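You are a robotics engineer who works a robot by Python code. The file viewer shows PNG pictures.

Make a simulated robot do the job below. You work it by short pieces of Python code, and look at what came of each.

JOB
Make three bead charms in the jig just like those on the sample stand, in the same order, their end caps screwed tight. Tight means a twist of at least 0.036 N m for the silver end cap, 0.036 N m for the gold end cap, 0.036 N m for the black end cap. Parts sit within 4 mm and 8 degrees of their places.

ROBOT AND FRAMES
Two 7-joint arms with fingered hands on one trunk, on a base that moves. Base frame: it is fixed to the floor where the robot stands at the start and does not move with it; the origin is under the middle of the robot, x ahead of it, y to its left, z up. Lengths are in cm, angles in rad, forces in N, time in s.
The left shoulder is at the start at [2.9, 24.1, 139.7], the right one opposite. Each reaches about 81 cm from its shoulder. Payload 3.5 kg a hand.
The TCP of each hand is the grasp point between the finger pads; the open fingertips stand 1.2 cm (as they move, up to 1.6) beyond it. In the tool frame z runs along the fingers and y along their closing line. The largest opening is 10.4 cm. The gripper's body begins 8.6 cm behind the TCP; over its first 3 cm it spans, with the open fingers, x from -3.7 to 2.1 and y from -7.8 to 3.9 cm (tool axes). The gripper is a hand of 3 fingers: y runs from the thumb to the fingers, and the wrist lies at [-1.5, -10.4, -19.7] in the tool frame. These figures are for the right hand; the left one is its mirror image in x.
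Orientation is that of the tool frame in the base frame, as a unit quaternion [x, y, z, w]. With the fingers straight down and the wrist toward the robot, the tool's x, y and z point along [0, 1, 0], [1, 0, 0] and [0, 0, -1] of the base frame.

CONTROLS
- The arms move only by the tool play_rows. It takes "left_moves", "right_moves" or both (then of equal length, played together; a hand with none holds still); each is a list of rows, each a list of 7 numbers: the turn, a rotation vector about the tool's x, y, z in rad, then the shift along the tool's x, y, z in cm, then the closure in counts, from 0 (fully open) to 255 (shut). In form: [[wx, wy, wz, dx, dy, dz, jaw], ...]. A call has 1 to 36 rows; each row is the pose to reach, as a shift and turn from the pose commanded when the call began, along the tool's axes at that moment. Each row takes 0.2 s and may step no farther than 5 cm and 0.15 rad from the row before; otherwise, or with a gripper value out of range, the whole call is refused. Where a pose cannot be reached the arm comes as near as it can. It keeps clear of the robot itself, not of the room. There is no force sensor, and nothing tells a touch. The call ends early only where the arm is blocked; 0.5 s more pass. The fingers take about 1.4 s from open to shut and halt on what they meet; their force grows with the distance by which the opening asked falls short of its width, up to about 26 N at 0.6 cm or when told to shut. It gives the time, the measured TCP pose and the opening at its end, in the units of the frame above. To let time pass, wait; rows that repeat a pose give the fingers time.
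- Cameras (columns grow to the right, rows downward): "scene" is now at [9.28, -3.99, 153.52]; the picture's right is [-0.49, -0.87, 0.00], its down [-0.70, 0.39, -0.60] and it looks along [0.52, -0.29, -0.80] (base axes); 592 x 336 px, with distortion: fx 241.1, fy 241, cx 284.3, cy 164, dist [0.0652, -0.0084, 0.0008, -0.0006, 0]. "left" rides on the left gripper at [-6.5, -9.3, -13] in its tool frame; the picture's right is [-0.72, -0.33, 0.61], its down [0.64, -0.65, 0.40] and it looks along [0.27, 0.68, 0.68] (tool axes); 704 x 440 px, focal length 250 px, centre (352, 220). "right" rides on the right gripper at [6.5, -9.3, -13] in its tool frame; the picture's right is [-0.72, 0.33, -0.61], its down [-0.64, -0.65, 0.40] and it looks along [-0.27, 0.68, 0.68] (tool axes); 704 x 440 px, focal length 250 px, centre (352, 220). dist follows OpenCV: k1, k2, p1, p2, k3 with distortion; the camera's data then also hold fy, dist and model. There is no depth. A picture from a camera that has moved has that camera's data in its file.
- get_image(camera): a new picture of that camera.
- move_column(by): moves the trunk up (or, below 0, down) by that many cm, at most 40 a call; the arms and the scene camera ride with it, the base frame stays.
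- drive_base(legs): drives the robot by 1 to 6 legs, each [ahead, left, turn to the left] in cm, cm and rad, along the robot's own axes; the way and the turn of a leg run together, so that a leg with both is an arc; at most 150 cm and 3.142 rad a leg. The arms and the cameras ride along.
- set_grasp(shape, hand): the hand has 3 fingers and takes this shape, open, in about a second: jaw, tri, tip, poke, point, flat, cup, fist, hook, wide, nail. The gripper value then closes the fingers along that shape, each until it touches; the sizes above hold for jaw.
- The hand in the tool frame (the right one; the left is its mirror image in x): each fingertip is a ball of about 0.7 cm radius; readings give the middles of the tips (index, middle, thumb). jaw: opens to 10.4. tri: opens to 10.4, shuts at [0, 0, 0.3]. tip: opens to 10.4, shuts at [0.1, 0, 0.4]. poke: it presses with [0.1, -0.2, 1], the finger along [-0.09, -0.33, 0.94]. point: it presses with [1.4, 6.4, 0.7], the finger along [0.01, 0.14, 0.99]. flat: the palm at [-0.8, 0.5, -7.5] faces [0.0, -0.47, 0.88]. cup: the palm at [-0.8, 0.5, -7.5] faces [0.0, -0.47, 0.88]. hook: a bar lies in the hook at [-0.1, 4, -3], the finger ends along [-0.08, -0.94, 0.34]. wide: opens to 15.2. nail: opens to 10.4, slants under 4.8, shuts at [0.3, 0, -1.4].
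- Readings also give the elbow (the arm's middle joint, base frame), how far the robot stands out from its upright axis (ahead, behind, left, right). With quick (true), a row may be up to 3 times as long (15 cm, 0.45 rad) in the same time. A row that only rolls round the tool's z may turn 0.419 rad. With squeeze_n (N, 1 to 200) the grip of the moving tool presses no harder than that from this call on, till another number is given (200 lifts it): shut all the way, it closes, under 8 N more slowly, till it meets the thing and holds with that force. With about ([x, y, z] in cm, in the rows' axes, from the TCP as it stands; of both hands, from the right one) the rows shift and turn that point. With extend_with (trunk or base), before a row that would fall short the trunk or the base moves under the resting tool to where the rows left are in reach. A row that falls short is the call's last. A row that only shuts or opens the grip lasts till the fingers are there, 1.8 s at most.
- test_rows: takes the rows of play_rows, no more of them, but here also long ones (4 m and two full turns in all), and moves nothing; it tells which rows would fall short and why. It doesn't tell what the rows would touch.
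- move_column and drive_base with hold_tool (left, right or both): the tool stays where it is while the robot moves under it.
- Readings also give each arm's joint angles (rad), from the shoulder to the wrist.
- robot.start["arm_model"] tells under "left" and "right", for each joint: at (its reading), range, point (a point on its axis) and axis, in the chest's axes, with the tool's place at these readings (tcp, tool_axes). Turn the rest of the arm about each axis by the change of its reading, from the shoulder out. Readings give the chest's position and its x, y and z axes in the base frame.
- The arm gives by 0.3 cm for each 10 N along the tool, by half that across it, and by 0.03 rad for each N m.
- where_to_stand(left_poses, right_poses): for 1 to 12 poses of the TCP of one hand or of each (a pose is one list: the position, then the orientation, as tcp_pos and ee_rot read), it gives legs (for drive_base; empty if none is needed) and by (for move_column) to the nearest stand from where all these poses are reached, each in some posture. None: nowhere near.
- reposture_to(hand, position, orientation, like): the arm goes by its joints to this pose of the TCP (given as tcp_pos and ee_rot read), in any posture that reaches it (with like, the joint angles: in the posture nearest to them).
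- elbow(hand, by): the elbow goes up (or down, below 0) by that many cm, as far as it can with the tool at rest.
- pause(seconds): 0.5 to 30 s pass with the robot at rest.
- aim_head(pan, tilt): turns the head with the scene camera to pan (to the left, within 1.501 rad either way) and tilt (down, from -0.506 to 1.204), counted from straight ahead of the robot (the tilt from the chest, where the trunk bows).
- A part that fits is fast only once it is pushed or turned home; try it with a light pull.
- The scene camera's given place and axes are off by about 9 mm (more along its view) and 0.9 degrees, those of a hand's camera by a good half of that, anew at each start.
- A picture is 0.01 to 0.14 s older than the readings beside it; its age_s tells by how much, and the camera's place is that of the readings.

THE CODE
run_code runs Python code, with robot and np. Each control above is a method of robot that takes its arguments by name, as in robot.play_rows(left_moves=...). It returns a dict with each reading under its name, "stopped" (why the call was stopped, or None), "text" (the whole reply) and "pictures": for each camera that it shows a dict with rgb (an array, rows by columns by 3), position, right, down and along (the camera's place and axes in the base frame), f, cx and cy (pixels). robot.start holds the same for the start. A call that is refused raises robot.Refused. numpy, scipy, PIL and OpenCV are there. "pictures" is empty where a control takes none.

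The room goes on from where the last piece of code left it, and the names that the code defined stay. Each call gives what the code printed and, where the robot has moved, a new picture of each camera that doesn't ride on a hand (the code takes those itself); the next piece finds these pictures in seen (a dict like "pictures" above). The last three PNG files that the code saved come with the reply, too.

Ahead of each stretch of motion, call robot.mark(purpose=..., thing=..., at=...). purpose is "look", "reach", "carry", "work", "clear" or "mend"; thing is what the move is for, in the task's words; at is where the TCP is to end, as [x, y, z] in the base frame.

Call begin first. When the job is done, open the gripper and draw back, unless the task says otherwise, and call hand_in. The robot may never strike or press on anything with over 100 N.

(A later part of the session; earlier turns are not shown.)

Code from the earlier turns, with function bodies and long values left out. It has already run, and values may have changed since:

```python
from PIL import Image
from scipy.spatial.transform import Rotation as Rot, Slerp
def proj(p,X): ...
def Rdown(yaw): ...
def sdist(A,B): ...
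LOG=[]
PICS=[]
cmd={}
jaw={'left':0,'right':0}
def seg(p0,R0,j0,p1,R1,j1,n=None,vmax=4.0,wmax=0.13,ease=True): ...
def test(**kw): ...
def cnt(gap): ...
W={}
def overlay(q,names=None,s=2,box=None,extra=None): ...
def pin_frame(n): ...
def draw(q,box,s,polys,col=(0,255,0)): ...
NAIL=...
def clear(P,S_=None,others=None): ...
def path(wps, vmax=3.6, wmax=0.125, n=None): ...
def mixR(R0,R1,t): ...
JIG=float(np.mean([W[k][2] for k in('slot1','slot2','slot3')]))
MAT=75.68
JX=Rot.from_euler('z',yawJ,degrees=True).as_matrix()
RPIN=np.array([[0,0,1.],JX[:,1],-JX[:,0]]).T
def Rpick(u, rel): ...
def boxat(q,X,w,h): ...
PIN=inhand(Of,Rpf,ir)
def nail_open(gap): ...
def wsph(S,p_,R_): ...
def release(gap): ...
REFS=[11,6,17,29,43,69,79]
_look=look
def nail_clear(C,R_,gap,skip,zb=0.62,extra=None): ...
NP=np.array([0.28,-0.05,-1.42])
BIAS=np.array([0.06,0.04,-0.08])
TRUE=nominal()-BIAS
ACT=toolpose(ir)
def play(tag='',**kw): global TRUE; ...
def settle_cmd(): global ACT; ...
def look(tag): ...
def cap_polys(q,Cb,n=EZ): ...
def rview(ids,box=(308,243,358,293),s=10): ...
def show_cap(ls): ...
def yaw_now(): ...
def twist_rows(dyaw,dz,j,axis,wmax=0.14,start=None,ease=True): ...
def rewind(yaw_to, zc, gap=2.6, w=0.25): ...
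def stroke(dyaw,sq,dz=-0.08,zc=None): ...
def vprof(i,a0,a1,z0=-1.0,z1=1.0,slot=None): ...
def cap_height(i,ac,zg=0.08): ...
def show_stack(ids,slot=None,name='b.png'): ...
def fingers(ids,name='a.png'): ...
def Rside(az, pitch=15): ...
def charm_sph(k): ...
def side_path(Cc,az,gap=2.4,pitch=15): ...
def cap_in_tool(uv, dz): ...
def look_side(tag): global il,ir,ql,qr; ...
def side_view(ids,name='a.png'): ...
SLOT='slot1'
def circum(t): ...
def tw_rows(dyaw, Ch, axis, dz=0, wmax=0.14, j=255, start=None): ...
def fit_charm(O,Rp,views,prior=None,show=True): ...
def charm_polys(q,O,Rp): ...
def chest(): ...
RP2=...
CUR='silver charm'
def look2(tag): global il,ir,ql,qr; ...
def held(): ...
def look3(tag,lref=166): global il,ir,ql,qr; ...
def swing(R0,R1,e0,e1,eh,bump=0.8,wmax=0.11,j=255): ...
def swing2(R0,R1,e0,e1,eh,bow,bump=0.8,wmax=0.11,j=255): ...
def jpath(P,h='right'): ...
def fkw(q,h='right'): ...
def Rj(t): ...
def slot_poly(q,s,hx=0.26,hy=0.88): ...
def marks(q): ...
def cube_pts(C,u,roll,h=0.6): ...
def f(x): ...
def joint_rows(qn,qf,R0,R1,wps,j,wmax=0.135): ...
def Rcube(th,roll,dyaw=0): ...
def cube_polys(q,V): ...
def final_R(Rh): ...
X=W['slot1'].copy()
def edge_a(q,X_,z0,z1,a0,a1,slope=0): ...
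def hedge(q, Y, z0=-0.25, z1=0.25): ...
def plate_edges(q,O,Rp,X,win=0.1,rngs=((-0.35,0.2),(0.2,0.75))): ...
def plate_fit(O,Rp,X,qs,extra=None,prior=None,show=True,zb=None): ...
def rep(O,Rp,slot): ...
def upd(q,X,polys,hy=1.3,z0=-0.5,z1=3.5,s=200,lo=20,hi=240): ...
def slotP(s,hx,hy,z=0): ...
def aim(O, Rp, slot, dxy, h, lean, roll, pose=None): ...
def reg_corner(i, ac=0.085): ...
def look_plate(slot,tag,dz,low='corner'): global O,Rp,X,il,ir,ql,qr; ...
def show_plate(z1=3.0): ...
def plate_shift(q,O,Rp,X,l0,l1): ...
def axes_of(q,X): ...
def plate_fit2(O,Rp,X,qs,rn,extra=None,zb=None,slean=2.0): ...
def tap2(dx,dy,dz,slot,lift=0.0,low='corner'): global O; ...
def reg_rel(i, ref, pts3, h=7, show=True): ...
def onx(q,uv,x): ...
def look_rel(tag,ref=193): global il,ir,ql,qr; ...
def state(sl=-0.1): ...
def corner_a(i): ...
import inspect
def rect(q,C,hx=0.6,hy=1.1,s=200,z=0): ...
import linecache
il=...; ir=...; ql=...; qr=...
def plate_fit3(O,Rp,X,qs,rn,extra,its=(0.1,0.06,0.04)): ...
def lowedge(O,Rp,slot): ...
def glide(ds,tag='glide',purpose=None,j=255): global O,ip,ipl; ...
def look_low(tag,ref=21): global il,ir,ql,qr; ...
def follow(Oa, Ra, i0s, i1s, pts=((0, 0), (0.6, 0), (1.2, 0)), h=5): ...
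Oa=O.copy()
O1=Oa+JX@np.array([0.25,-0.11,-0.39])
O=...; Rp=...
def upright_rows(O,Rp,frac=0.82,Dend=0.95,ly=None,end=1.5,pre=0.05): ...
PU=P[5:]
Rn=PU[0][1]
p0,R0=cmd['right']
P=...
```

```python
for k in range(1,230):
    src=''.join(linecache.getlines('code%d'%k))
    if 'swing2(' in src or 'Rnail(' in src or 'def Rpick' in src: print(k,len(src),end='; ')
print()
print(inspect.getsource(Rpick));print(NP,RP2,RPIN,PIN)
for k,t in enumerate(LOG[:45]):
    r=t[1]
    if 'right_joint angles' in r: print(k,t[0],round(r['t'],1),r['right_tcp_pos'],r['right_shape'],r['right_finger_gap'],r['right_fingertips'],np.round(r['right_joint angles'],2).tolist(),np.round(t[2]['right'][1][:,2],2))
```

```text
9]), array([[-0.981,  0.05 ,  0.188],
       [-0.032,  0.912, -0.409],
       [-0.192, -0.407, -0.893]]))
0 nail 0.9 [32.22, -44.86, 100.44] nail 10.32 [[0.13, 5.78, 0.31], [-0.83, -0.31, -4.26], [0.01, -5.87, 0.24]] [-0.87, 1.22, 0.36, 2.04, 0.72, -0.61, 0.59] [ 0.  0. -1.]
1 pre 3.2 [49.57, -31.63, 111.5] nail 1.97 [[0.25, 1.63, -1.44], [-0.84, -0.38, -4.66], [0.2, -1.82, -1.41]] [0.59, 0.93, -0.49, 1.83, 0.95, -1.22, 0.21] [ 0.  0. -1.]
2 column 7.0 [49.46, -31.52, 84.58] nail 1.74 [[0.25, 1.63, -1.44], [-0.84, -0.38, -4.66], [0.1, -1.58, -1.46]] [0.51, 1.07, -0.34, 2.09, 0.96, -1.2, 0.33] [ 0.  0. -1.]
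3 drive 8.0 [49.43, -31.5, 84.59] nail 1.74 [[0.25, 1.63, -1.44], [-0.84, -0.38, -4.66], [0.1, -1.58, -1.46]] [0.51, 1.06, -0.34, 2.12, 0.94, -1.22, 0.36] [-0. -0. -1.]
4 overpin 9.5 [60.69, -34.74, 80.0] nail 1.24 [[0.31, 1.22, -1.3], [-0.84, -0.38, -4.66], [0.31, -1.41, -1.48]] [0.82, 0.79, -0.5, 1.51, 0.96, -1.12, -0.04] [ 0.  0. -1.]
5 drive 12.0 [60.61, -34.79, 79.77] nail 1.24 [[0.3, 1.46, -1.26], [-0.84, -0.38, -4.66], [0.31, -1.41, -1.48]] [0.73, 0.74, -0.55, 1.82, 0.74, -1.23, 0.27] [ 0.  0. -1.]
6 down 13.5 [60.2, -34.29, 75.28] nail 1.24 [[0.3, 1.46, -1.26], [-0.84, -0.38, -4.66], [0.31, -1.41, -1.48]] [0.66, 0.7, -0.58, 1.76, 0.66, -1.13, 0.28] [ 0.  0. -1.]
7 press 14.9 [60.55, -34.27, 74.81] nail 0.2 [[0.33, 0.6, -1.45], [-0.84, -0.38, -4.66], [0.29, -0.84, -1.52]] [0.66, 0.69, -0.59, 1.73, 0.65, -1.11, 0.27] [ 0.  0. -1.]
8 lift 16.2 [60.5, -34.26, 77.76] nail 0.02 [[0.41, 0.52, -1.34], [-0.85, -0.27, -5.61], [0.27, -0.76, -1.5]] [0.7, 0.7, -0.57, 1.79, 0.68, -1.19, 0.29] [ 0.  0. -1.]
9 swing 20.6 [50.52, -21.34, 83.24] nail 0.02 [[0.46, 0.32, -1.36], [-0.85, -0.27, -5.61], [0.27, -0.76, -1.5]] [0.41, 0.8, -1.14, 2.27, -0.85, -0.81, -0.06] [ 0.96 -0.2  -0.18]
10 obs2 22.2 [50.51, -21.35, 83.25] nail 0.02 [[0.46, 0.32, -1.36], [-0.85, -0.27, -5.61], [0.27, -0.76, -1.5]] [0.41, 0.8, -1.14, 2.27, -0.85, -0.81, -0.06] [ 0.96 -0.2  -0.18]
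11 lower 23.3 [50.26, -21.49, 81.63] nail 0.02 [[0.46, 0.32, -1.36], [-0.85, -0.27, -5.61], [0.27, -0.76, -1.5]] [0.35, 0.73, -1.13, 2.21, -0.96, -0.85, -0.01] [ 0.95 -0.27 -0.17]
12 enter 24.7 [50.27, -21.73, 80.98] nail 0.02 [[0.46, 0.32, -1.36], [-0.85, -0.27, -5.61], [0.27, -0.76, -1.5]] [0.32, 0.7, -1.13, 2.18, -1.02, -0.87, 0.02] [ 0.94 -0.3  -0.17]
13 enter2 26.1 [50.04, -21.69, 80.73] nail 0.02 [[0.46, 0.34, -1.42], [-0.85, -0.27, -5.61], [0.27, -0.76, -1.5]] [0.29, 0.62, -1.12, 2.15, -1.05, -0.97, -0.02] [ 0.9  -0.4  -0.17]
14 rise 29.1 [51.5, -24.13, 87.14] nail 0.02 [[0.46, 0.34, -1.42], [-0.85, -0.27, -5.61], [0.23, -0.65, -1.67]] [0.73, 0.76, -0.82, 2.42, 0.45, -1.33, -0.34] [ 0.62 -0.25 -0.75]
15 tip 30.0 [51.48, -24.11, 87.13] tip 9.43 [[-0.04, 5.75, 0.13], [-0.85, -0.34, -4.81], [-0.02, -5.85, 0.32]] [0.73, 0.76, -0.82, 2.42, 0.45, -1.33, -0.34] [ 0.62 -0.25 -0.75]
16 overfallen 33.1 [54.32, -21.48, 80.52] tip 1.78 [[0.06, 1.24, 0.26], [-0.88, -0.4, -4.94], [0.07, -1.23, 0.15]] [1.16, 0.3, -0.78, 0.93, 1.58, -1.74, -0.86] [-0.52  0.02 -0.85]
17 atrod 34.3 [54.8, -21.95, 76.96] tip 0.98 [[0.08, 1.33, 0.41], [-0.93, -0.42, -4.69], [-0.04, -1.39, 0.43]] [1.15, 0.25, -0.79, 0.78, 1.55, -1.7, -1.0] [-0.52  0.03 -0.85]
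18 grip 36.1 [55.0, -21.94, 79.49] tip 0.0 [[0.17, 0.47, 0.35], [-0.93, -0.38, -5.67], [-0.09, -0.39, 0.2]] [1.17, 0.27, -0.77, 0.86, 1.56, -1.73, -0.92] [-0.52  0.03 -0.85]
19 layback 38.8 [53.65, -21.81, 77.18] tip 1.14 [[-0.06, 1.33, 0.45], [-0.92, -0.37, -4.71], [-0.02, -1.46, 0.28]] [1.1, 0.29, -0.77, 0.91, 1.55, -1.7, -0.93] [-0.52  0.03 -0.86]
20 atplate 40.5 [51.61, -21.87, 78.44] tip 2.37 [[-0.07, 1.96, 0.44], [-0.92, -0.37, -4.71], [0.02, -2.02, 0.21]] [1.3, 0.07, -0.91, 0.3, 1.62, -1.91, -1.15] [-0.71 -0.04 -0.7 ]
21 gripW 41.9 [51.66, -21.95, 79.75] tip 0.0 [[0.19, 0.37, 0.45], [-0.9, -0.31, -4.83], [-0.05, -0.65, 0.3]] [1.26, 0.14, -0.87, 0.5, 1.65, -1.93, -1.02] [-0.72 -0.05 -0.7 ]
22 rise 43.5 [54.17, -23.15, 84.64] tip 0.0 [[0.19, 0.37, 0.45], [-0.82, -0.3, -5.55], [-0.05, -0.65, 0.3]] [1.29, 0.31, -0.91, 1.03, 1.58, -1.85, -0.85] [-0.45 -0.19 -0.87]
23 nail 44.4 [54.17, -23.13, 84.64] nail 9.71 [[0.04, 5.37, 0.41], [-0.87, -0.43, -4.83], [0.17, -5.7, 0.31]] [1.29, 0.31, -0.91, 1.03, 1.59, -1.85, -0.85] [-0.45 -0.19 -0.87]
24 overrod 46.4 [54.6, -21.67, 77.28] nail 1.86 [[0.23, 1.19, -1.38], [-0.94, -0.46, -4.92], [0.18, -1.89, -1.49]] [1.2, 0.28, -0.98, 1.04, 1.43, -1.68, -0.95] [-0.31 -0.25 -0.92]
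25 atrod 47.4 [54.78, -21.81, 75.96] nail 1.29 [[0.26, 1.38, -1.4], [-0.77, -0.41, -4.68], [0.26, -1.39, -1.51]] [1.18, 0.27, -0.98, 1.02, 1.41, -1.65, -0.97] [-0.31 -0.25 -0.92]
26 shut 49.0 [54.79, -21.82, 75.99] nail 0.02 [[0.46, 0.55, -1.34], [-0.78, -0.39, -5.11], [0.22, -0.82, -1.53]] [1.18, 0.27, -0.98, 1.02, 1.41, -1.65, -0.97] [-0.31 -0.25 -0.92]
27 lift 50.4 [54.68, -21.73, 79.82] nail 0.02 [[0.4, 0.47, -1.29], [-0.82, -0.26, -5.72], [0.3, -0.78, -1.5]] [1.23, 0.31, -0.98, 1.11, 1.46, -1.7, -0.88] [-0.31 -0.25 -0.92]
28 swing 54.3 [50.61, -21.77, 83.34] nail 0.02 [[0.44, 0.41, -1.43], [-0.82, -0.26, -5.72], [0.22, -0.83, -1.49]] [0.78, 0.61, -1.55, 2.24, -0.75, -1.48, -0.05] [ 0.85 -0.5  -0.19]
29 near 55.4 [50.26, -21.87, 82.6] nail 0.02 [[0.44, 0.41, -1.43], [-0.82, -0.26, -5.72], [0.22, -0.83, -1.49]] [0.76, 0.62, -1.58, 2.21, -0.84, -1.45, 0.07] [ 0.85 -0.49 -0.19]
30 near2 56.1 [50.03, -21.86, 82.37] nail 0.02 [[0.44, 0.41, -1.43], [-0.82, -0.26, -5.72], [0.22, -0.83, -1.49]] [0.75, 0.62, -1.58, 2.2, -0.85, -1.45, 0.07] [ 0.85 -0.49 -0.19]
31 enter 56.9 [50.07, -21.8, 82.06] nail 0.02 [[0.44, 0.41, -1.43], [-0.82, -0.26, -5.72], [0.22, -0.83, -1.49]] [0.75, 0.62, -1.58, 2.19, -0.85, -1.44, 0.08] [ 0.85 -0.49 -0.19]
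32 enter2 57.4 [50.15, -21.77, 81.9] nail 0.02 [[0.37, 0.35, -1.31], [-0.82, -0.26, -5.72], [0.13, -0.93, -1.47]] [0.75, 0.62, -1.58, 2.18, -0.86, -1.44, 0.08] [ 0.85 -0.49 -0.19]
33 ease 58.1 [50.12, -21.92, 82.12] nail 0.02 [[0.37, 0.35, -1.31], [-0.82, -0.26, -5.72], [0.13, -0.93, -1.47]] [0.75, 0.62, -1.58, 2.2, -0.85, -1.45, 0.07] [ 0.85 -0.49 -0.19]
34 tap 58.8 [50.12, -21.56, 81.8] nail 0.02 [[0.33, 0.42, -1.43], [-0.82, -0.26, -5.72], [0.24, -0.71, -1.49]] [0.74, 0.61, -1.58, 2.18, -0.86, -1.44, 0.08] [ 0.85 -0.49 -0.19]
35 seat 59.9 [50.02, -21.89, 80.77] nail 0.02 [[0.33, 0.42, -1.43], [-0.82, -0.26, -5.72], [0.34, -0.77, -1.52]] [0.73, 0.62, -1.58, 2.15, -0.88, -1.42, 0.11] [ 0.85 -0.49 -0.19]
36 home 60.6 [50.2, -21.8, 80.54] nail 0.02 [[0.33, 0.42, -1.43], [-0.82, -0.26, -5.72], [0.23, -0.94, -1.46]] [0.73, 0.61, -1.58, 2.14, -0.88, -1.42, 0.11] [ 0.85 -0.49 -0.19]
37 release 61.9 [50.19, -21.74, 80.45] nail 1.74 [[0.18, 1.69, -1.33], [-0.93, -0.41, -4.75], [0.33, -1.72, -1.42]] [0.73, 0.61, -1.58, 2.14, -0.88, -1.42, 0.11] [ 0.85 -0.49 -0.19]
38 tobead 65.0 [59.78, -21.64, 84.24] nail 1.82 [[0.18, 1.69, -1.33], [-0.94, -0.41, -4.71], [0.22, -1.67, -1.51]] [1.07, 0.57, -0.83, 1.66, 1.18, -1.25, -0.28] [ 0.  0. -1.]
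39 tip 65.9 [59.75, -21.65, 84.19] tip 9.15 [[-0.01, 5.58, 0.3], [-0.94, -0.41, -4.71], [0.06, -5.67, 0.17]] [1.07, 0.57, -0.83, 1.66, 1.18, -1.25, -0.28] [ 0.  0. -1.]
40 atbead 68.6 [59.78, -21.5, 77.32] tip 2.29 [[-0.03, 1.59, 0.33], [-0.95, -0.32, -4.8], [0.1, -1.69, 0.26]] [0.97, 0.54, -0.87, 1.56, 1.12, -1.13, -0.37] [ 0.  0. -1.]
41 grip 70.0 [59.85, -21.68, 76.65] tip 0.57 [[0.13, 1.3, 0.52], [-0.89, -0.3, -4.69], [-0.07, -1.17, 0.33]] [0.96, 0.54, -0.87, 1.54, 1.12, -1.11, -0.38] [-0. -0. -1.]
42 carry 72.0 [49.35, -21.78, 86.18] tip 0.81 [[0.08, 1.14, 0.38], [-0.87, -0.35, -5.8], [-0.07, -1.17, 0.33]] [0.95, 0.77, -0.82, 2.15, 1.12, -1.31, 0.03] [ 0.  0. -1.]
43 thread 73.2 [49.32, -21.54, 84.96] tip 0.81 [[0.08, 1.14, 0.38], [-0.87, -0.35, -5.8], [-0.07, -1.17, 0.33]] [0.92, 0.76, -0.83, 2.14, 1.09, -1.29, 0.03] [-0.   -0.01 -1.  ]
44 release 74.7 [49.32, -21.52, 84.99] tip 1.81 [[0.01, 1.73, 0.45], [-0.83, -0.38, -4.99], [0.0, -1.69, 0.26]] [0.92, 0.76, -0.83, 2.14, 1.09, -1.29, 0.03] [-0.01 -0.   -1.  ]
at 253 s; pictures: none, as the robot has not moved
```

```python
print(NAIL.round(2).tolist())
def ins_pose(slot,psi,droop,lean,along,h,pinch=np.array([0.33,-0.2,-1.42])):
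    # hand pose for a pin held at 'along' from the eye; psi: hand yaw against the jig; droop: hand pitch when the pin is upright
    Rl=np.array([[0,0,1.],[0,1,0],[-1,0,0]]);R_=JX@Rot.from_euler('y',lean,degrees=True).as_matrix()@Rot.from_euler('ZY',[psi,droop],degrees=True).as_matrix()@Rl
    g=W[slot]+[0,0,h]+JX@Rot.from_euler('y',lean,degrees=True).as_matrix()@[0,0,along+0.7];return g-R_@pinch,R_
nb=charm_sph('slot1')
for along in(3.5,5.2):
  for droop in(0,11,25):
    for lean,h,gap in((20,-0.2,0.0),(12,-0.3,0.0),(0,-1.0,1.0),(-15,-0.2,0)):
        o=[]
        for psi in(-25,-15,-8,0,8,16,25):
            p_,R_=ins_pose('slot2',psi,droop,lean,along,h);A=wsph(nail_open(gap),p_,R_);o.append('%5.1f'%sdist(A,nb))
        print('along',along,'droop',droop,'lean',lean,' '.join(o),' desk %.1f'%min((A[:,2]-A[:,3]-75.2)[A[:,0]+A[:,3]>41]),'cam',(p_+R_@[6.5,-9.3,-13]).round(1))
```

```text
[[0.3, 0.7, -1.4, 0.75], [0.3, 1.17, -1.48, 0.75], [0.3, 1.65, -1.55, 0.75], [0.3, 2.12, -1.62, 0.75], [0.3, 2.6, -1.7, 0.75], [0.3, 2.6, -1.7, 0.75], [0.32, 3.0, -2.02, 0.78], [0.35, 3.4, -2.35, 0.8], [0.38, 3.8, -2.68, 0.82], [0.4, 4.2, -3.0, 0.85], [0.4, 4.2, -3.0, 0.9], [0.45, 3.9, -4.12, 0.95], [0.5, 3.6, -5.25, 1.0], [0.55, 3.3, -6.38, 1.05], [0.6, 3.0, -7.5, 1.1], [-1.2, 3.5, -3.0, 0.9], [-1.2, 3.38, -4.12, 0.95], [-1.2, 3.25, -5.25, 1.0], [-1.2, 3.12, -6.38, 1.05], [-1.2, 3.0, -7.5, 1.1], [0.3, -0.7, -1.5, 0.75], [0.3, -1.35, -1.65, 0.81], [0.3, -2.0, -1.8, 0.88], [0.3, -2.65, -1.95, 0.94], [0.3, -3.3, -2.1, 1.0], [0.3, -3.3, -2.1, 1.0], [0.22, -3.68, -2.95, 1.08], [0.15, -4.05, -3.8, 1.15], [0.08, -4.42, -4.65, 1.23], [0.0, -4.8, -5.5, 1.3], [0.0, -4.5, -6.0, 1.8], [-0.08, -4.12, -6.88, 1.92], [-0.15, -3.75, -7.75, 2.05], [-0.22, -3.38, -8.62, 2.17], [-0.3, -3.0, -9.5, 2.3], [-0.5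, 1.5, -8.5, 2.6], [-0.68, -0.38, -10.12, 2.82], [-0.85, -2.25, -11.75, 3.05], [-1.02, -4.12, -13.38, 3.28], [-1.2, -6.0, -15.0, 3.5], [-1.2, -6.0, -15.0, 3.5], [-1.27, -7.1, -16.18, 3.82], [-1.35, -8.2, -17.35, 4.15], [-1.42, -9.3, -18.52, 4.47], [-1.5, -10.4, -19.7, 4.8], [6.7, -9.8, -13.5, 1.7], [5.28, -10.1, -14.88, 1.65], [3.85, -10.4, -16.25, 1.6], [2.42, -10.7, -17.62, 1.55], [1.0, -11.0, -19.0, 1.5]]
along 3.5 droop 0 lean 20  -1.2  -0.9  -0.6  -0.6  -0.2   0.4   1.1  desk 0.6 cam [ 40.5 -39.4  77.6]
along 3.5 droop 0 lean 12  -1.1  -0.7  -0.7  -0.4   0.2   0.8   1.4  desk -0.5 cam [ 40.5 -39.4  76.5]
along 3.5 droop 0 lean 0  -1.1  -1.2  -0.7   0.0   0.6   1.1   1.6  desk -2.7 cam [ 40.7 -39.4  74.4]
along 3.5 droop 0 lean -15  -0.6  -0.0   0.5   1.1   1.6   2.0   2.4  desk -3.6 cam [ 41.5 -39.5  73.5]
along 3.5 droop 11 lean 20  -1.3  -0.9  -0.6  -0.6  -0.2   0.3   1.0  desk 3.2 cam [ 40.4 -39.8  80.1]
along 3.5 droop 11 lean 12  -1.0  -0.7  -0.8  -0.4   0.1   0.8   1.3  desk 2.0 cam [ 40.1 -39.7  79. ]
along 3.5 droop 11 lean 0  -1.1  -1.2  -0.7  -0.0   0.6   1.1   1.6  desk -0.3 cam [ 39.8 -39.7  76.7]
along 3.5 droop 11 lean -15  -0.6   0.1   0.6   1.2   1.7   2.0   2.4  desk -1.5 cam [ 40.  -39.7  75.5]
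along 3.5 droop 25 lean 20  -1.2  -0.8  -0.6  -0.5  -0.3   0.2   0.8  desk 4.9 cam [ 41.  -40.1  83.2]
along 3.5 droop 25 lean 12  -1.1  -0.8  -0.7  -0.5   0.0   0.5   1.0  desk 5.1 cam [ 40.2 -40.   82.1]
along 3.5 droop 25 lean 0  -1.2  -1.3  -0.8  -0.1   0.3   0.9   1.5  desk 4.6 cam [ 39.3 -39.9  79.9]
along 3.5 droop 25 lean -15  -0.5   0.1   0.6   1.2   1.6   2.0   2.4  desk 4.9 cam [ 38.7 -39.8  78.5]
along 5.2 droop 0 lean 20  -1.3  -0.7  -0.7  -0.5  -0.3   0.1   0.8  desk 2.2 cam [ 41.  -39.4  79.2]
along 5.2 droop 0 lean 12  -1.0  -0.8  -0.7  -0.5  -0.0   0.6   1.3  desk 1.1 cam [ 40.8 -39.4  78.2]
along 5.2 droop 0 lean 0  -1.1  -1.2  -0.7   0.0   0.6   1.1   1.6  desk -1.0 cam [ 40.7 -39.4  76.1]
along 5.2 droop 0 lean -15  -0.3   0.4   0.9   1.5   2.0   2.3   2.7  desk -2.0 cam [ 41.  -39.4  75.2]
along 5.2 droop 11 lean 20  -1.1  -0.9  -0.6  -0.4  -0.3   0.1   0.7  desk 4.8 cam [ 41.  -39.8  81.7]
along 5.2 droop 11 lean 12  -1.1  -0.9  -0.7  -0.5  -0.1   0.5   1.2  desk 3.7 cam [ 40.4 -39.8  80.6]
along 5.2 droop 11 lean 0  -1.1  -1.2  -0.7  -0.0   0.6   1.1   1.6  desk 1.4 cam [ 39.8 -39.7  78.4]
along 5.2 droop 11 lean -15  -0.2   0.5   1.0   1.5   2.0   2.3   2.7  desk 5.4 cam [ 39.6 -39.7  77.2]
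along 5.2 droop 25 lean 20  -0.8  -0.7  -0.5  -0.3  -0.3   0.0   0.6  desk 6.5 cam [ 41.6 -40.1  84.8]
along 5.2 droop 25 lean 12  -1.1  -0.8  -0.6  -0.6  -0.2   0.4   1.1  desk 6.8 cam [ 40.5 -40.   83.8]
along 5.2 droop 25 lean 0  -1.2  -1.3  -0.8  -0.1   0.3   0.9   1.5  desk 6.3 cam [ 39.3 -39.9  81.6]
along 5.2 droop 25 lean -15  -0.2   0.5   1.0   1.5   2.0   2.3   2.7  desk 6.5 cam [ 38.2 -39.8  80.1]
at 253 s; pictures: none, as the robot has not moved
```

```python
e,u,yaw=pin_frame('gold');print(e,u,yaw)
for al in(4.4,4.8,5.0,5.2,5.4): print(al,nail_clear(e+u*al,Rdown(yaw),1.25,[]))
g=e+u*5.0;Rg=Rdown(yaw);NG=np.array([0.3,-0.2,-1.42]);pg=np.r_[g[:2],79.6]-Rg@[0.3,-0.2,0]
p0,R0=cmd['right'];jo=cnt(2.0);zt=R0[:,2]*[1,1,0];zt/=np.linalg.norm(zt)
pa=p0-zt*1.3+[0,0,0.1];pb=p0-zt*3.0+[0,-0.8,1.6]
wps=[(p0,R0,jo),(pa,R0,jo),(pb,mixR(R0,Rg,0.06),jo),(np.array([49.5,-26.5,87.0]),mixR(R0,Rg,0.3),jo),(np.array([58.5,-33.5,87.0]),mixR(R0,Rg,0.7),cnt(1.6)),(pg+[-0.6,0.2,2.6],mixR(R0,Rg,0.97),cnt(1.25)),(pg,Rg,cnt(1.25))]
P=path(wps,wmax=0.13);print(len(P));print(clear(P,S_=nail_open(2.0),others=charm_sph('slot1')));r=test(right=P);print(jpath(P)[::3].round(2))
```

```text
[ 67.782 -31.385  76.325] [-0.338 -0.941 -0.   ] -19.757873742015818
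4.4 (0.12, 'back')
4.8 (0.18, 'back')
5.0 (0.2, 'back')
5.2 (0.22, 'back')
5.4 (0.25, 'back')
19
[[ 1.7  3.1  4.9  6.3  7.5  7.8  7.9  8.   8.1  8.3  8.5  9.9 10.4 10.4  9.9  9.1  7.5  5.3  4.2]
 [ 9.9 10.8 10.9 11.4 12.3 13.3 14.2 15.3 16.5 17.6 18.8 18.7 18.  17.7 17.6 17.9 18.4 18.4 18.3]
 [ 0.9  1.6  1.1  0.3  1.   2.5  3.7  4.8  5.6  7.   7.7  7.   7.   7.7  8.8 10.2 11.7 12.  11.8]]
every row is in reach
right fingertips at the last pose, as now bent (base frame): [[67.2, -36.6, 81.1], [65.5, -37.3, 85.5], [65.0, -35.9, 81.2]]
[[ 1.03  0.66 -2.08  2.03 -1.17 -1.43  0.36]
 [ 0.99  0.69 -1.93  2.28 -1.   -1.62  0.39]
 [ 1.    0.75 -1.7   2.4  -0.72 -1.72  0.55]
 [ 1.01  0.79 -1.41  2.35 -0.33 -1.71  0.77]
 [ 1.05  0.79 -1.14  2.18  0.06 -1.65  0.92]
 [ 1.06  0.72 -0.96  1.87  0.34 -1.54  1.01]
 [ 1.02  0.65 -0.9   1.6   0.44 -1.4   1.06]]
at 253 s; pictures: scene
```

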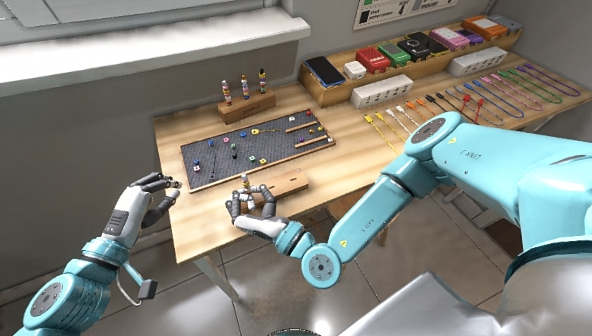

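```python
ip=ir;ipl=il;release(2.0);look_rel('released')
Rg=Rdown(yaw)@Rot.from_euler('x',-5,degrees=True).as_matrix();print(nail_clear(e+u*5.0,Rg,1.25,[]))
```

```text
release right t 254.6 pos [ 50.4  -21.68  80.33] err [ 0.043 -0.042  0.135] roterr [-0.    -0.004 -0.001] gap 2.07 q [1.052, 0.661, -2.075, 2.004, -1.157, -1.407, 0.393]
reg 228 left 20 med 0.14 max 0.63 [0.015 0.002 0.01 ] [-0.137 -0.156  0.116]
reg 229 right 8 med 0.04 max 1.08 [-0.102 -0.046  0.22 ] [1.27  3.298 3.018]
228 229 [[0.22, 1.67, -1.43], [-0.86, -0.44, -4.81], [0.29, -1.77, -1.43]] hand moved [0.014 0.013 0.021]
(0.44, 'back')
at 255 s; pictures: scene, b.png, a.png
```

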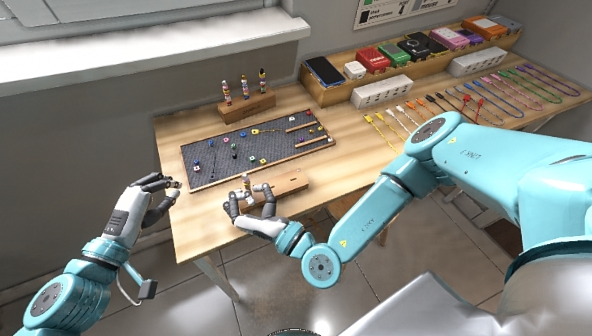

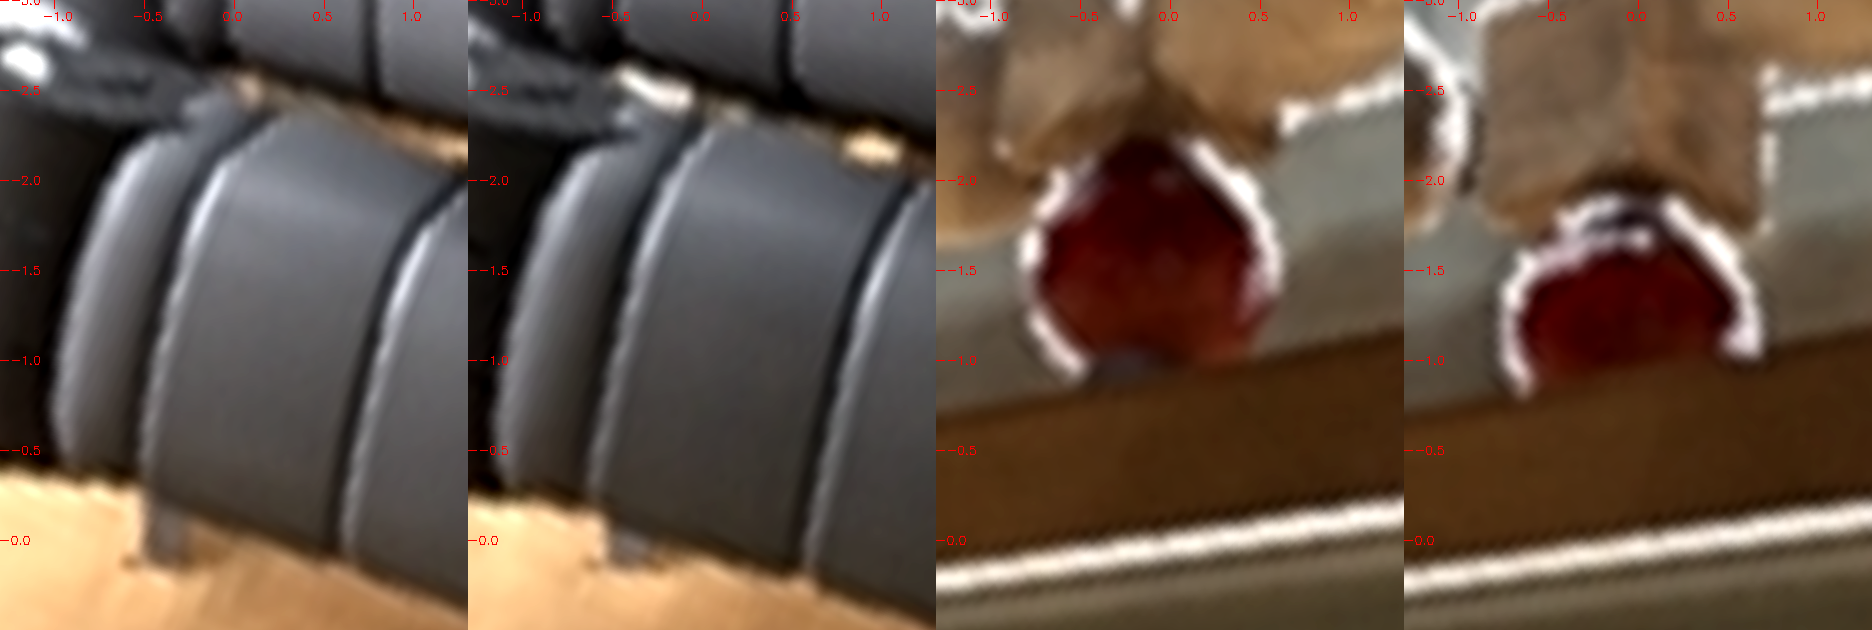

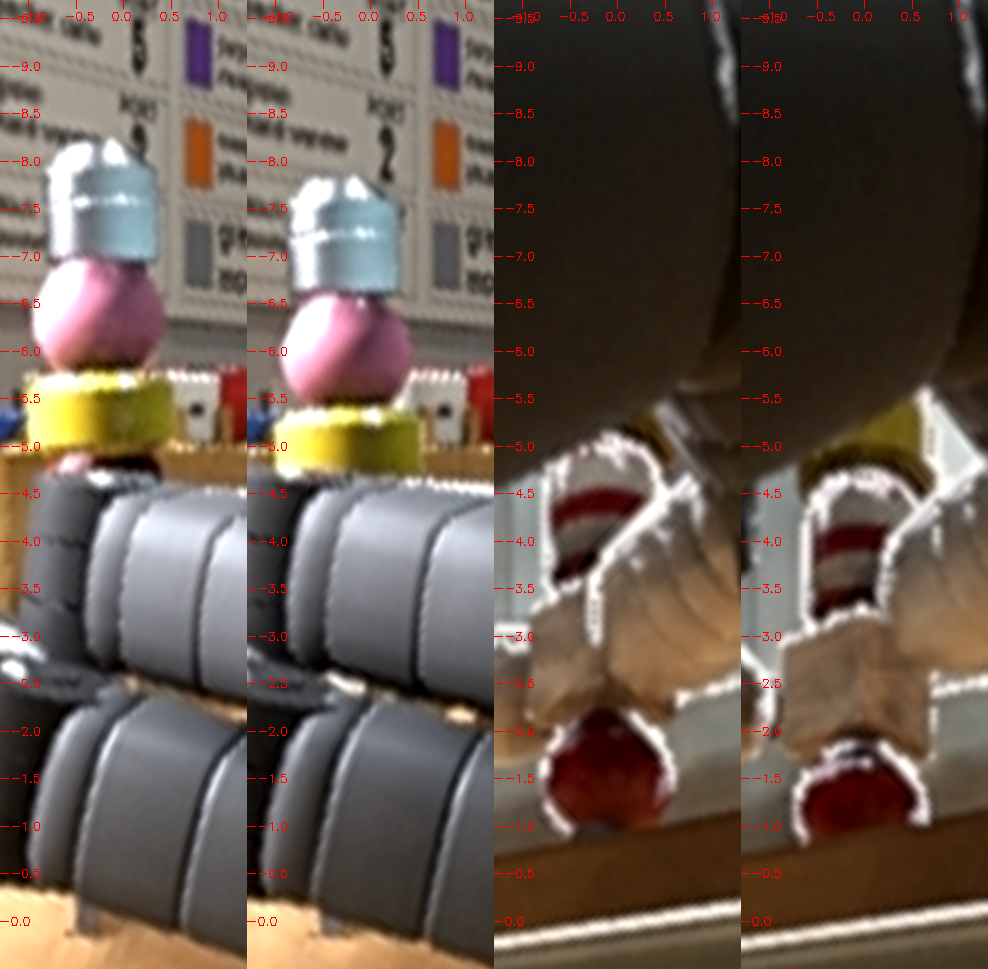

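```python
p0,R0=cmd['right'];pg=np.r_[g[:2],80.6]-Rg@NG
pa=p0-zt*1.5+[0,0,0.05];pb=p0-zt*3.6+[0,-0.7,1.5]
wps=[(p0,R0,jo),(pa,R0,jo),(pb,mixR(R0,Rg,0.05),jo),(np.array([48.5,-26.5,86.5]),mixR(R0,Rg,0.3),jo),(np.array([58.0,-33.5,86.5]),mixR(R0,Rg,0.7),cnt(1.6)),(pg+[-0.6,0.2,2.6],mixR(R0,Rg,0.97),cnt(1.25)),(pg,Rg,cnt(1.25))]
P=path(wps,wmax=0.13);c=clear(P,S_=nail_open(2.0),others=charm_sph('slot1'));print(len(P),c);r=test(right=P)
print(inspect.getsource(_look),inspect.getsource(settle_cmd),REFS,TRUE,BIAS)
if r['text'].startswith('every') and c[2].min()>0.6:
    robot.mark(purpose='clear',thing=CUR,at=[float(v) for v in P[3][0]]);CUR='gold pin';SLOT='slot2'
    robot.mark(purpose='reach',thing=CUR,at=[float(v) for v in pg]);play('topin',right=P);look('overpin')
    Image.fromarray(overlay(qr,s=2)).save('a.png');Image.fromarray(PICS[il]['rgb']).resize((1408,880),Image.BICUBIC).save('b.png')
```

```text
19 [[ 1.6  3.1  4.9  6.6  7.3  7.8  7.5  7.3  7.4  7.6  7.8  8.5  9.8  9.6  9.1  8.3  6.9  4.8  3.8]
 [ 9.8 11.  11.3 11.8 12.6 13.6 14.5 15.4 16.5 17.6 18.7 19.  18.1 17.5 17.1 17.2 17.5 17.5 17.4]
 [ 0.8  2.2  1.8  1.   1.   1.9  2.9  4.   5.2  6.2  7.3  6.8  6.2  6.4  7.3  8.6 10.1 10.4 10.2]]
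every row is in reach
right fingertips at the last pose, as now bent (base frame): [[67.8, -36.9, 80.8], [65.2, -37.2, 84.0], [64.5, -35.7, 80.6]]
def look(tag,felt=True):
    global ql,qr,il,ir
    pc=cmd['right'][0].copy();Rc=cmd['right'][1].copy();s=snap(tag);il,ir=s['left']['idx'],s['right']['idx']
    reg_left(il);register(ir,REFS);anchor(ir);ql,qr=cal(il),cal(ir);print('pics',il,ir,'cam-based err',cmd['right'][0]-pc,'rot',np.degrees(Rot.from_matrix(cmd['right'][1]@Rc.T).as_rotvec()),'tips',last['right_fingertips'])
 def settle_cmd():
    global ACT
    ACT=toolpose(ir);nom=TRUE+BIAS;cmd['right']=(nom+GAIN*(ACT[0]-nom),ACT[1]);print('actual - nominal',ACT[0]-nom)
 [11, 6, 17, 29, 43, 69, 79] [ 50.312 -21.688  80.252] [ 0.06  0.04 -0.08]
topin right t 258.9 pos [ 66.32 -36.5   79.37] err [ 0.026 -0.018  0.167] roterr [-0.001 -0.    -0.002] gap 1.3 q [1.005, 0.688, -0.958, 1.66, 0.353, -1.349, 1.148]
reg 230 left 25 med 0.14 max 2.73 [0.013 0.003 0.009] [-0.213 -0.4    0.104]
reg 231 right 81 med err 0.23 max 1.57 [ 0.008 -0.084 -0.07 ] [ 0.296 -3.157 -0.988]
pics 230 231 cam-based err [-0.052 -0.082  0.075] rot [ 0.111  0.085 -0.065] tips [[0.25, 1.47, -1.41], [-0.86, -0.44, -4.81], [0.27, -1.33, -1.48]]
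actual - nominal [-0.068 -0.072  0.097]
at 259 s; pictures: scene, a.png, b.png
```

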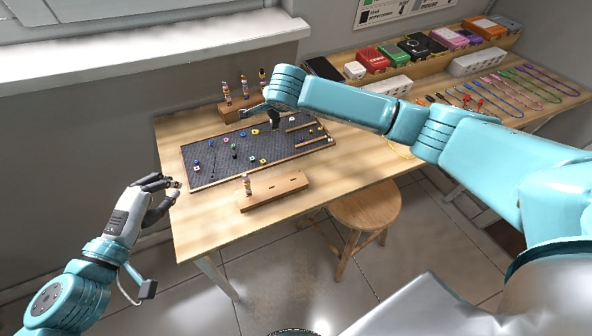

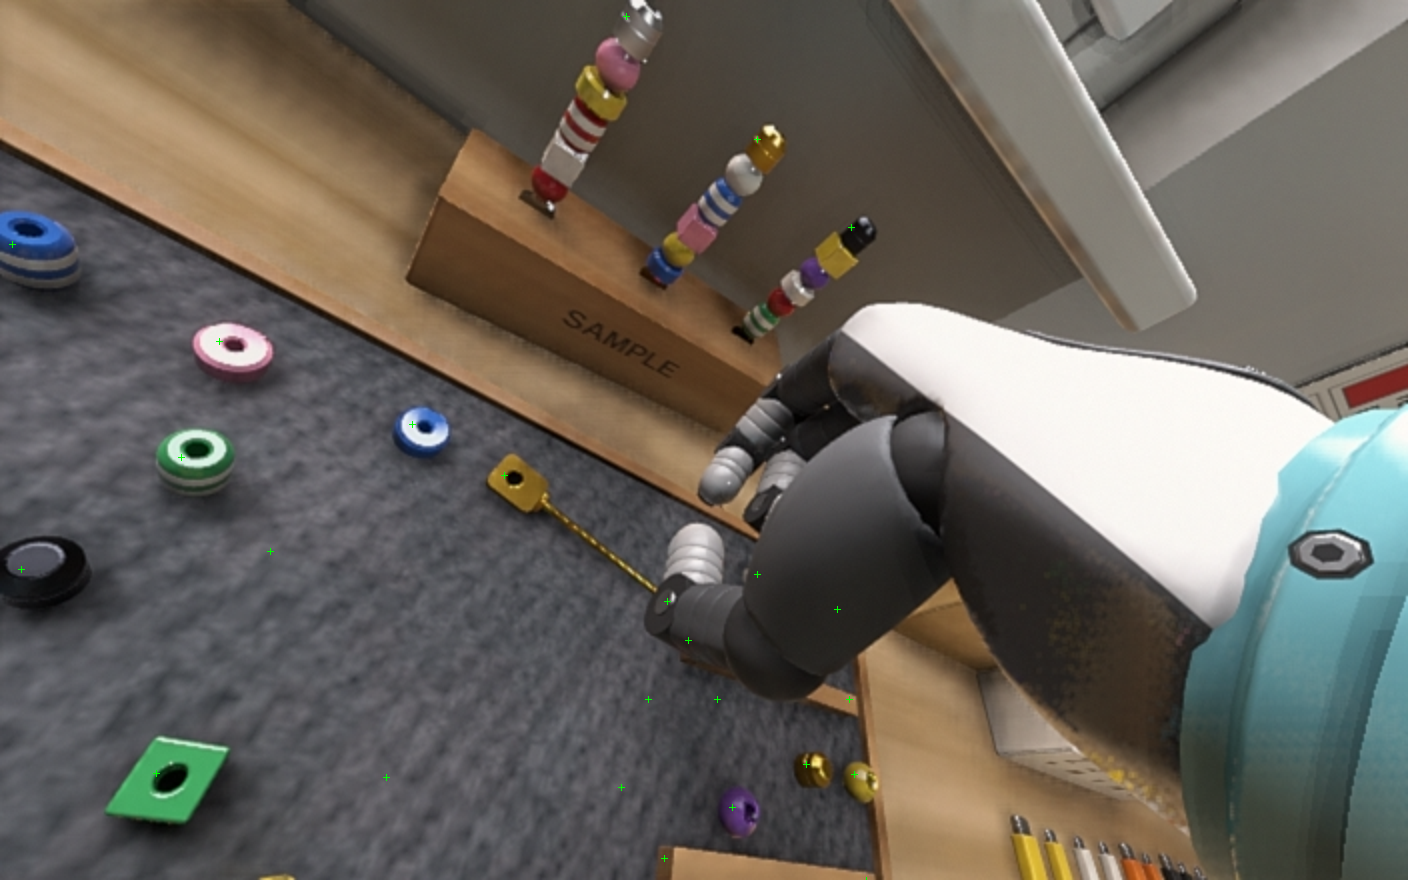

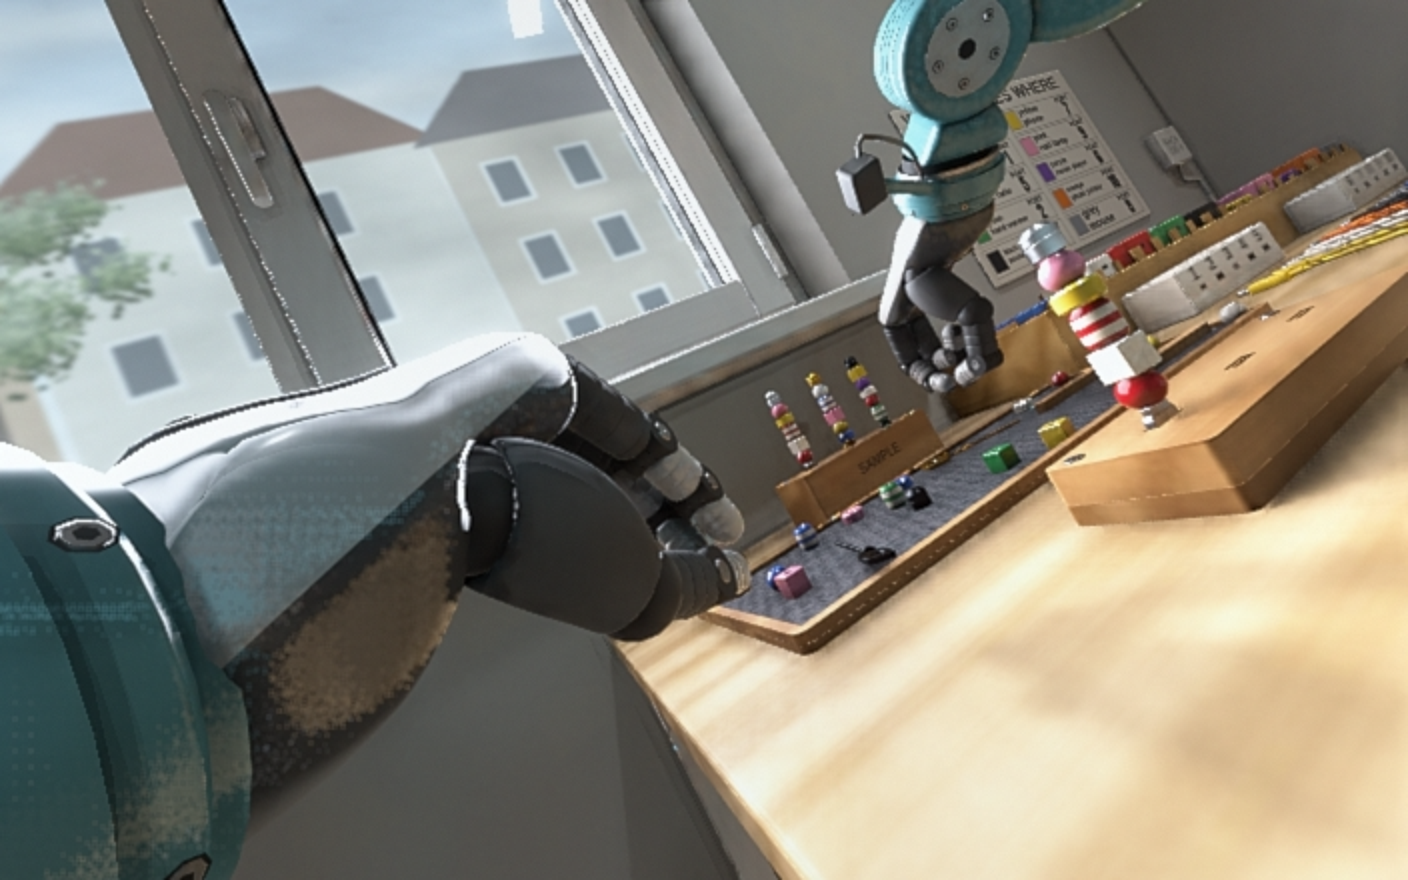

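```python
rodl=np.array([np.r_[(e+u*t)[:2],z] for t,z in((1.3,MAT+0.4),(7.8,MAT+0.15))])
bx=boxat(qr,e+u*2.5,130,110);Image.fromarray(draw(qr,bx,9,[proj(qr,rodl)])).save('a.png')
Image.fromarray(PICS[ir]['rgb'][0:190,250:450]).resize((1400,1330),Image.BICUBIC).save('b.png');print(bx,W['goldtip'],proj(qr,e))
```

```text
(221, 205, 351, 315) [ 65.137 -38.747  75.847] [256.984 238.847]
at 259 s; pictures: a.png, b.png
```

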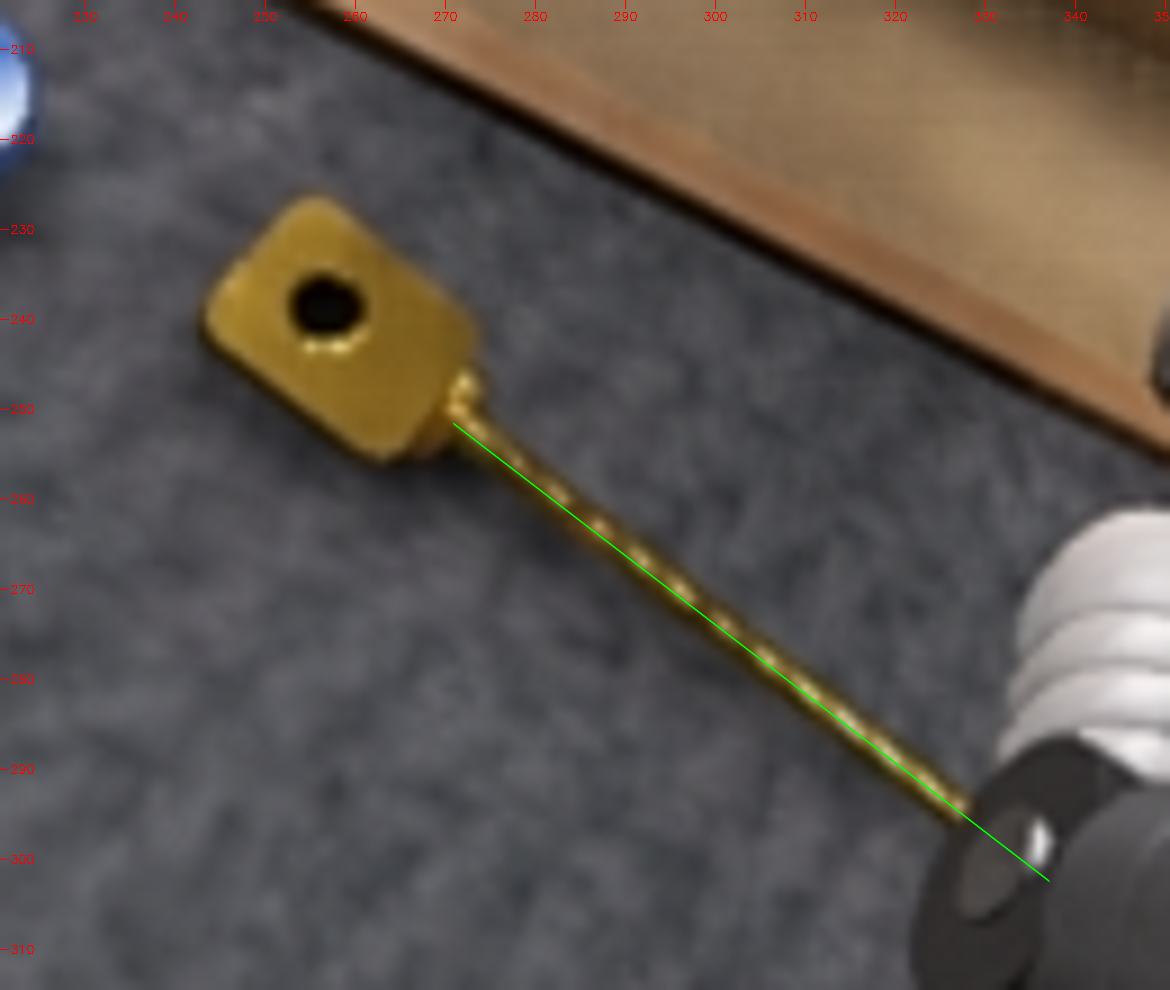

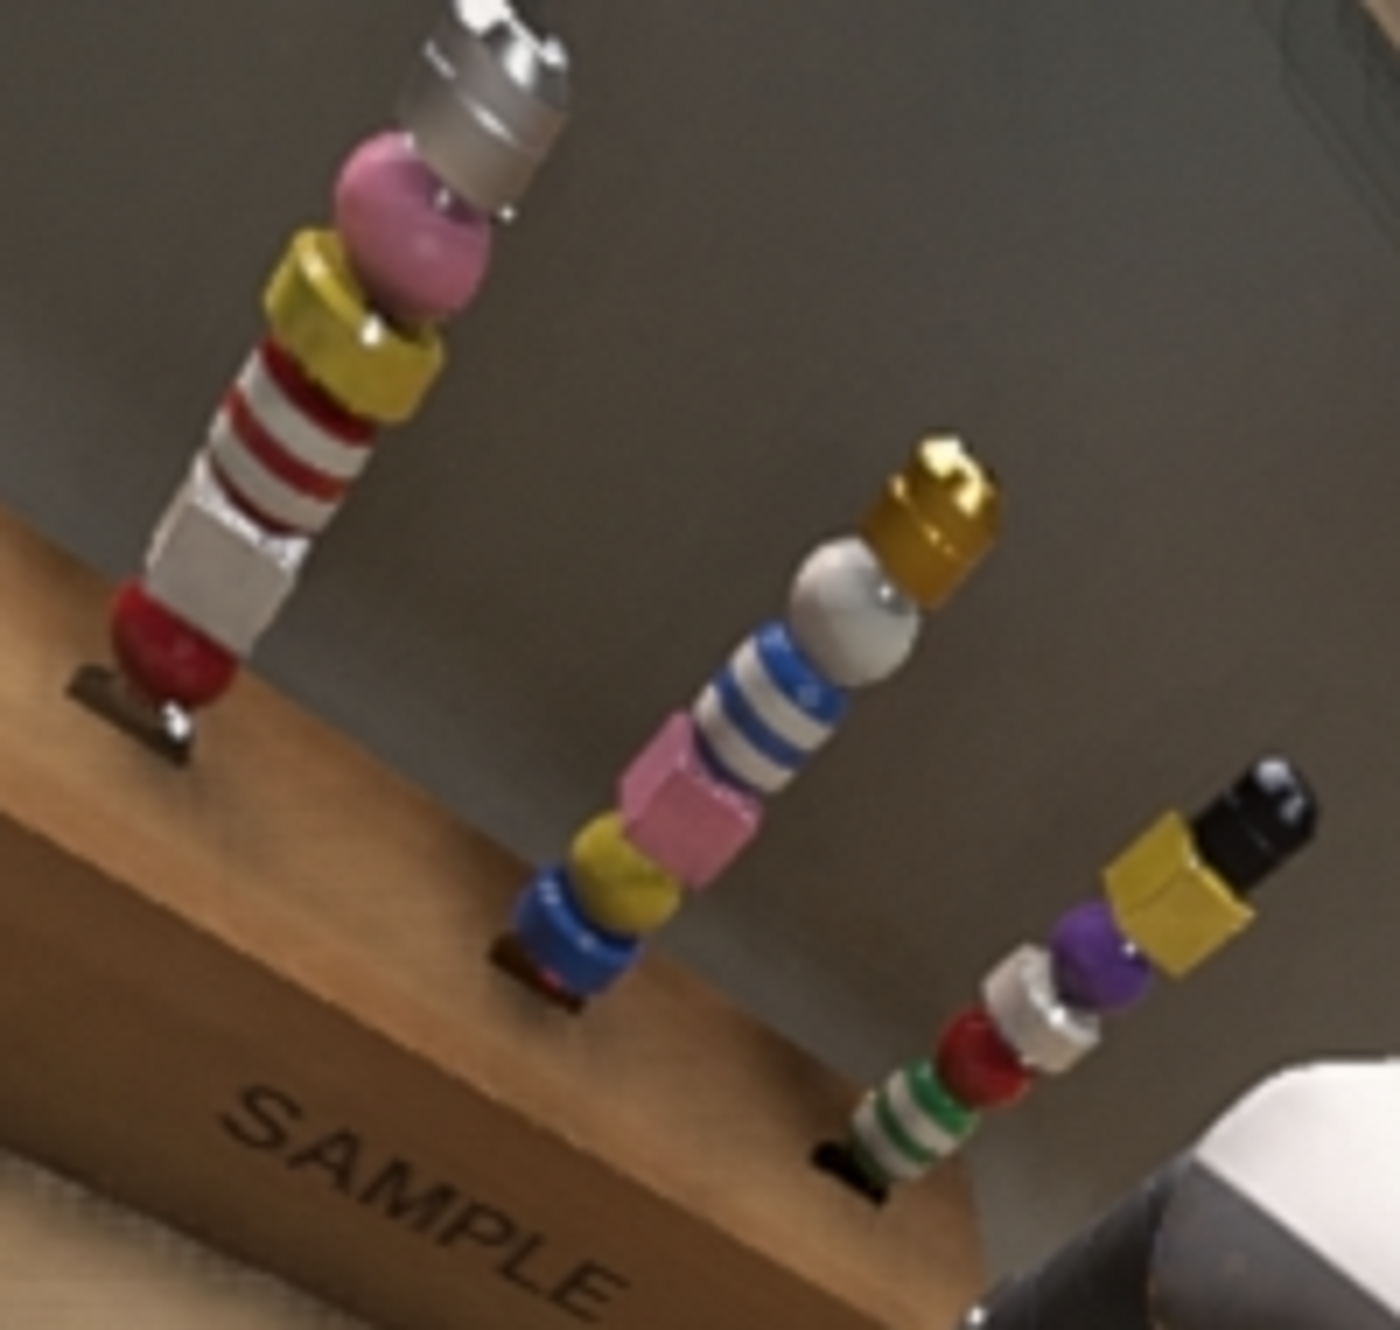

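```python
p0,R0=cmd['right'];p1=np.r_[g[:2],76.75]-Rg@NG
robot.mark(purpose='reach',thing=CUR,at=[float(v) for v in p1]);play('down',right=seg(p0,R0,jaw['right'],p1,Rg,jaw['right'],n=4));look('atpin')
print('rod in hand',ACT[1].T@(np.r_[g[:2],75.97]-ACT[0]))
bx=boxat(qr,e+u*3.5,130,110);Image.fromarray(draw(qr,bx,9,[proj(qr,rodl)])).save('a.png');bx=boxat(ql,e+u*5,70,60);Image.fromarray(draw(ql,bx,16,[])).save('b.png')
```

```text
down right t 260.2 pos [ 66.27 -36.61  75.48] err [-0.024 -0.128  0.127] roterr [-0.001 -0.    -0.002] gap 1.3 q [0.969, 0.67, -1.0, 1.592, 0.304, -1.262, 1.189]
reg 232 left 24 med 0.09 max 0.44 [ 0.002 -0.002 -0.   ] [-0.031 -0.084  0.022]
reg 233 right 77 med err 0.3 max 1.4 [ 0.079 -0.054 -0.062] [ 0.228 -0.977  0.837]
pics 232 233 cam-based err [-0.118 -0.09   0.122] rot [ 0.079  0.121 -0.07 ] tips [[0.25, 1.47, -1.41], [-0.86, -0.44, -4.81], [0.27, -1.33, -1.48]]
actual - nominal [-0.132 -0.104  0.142]
rod in hand [ 0.425 -0.2   -0.513]
at 260 s; pictures: scene, a.png, b.png
```

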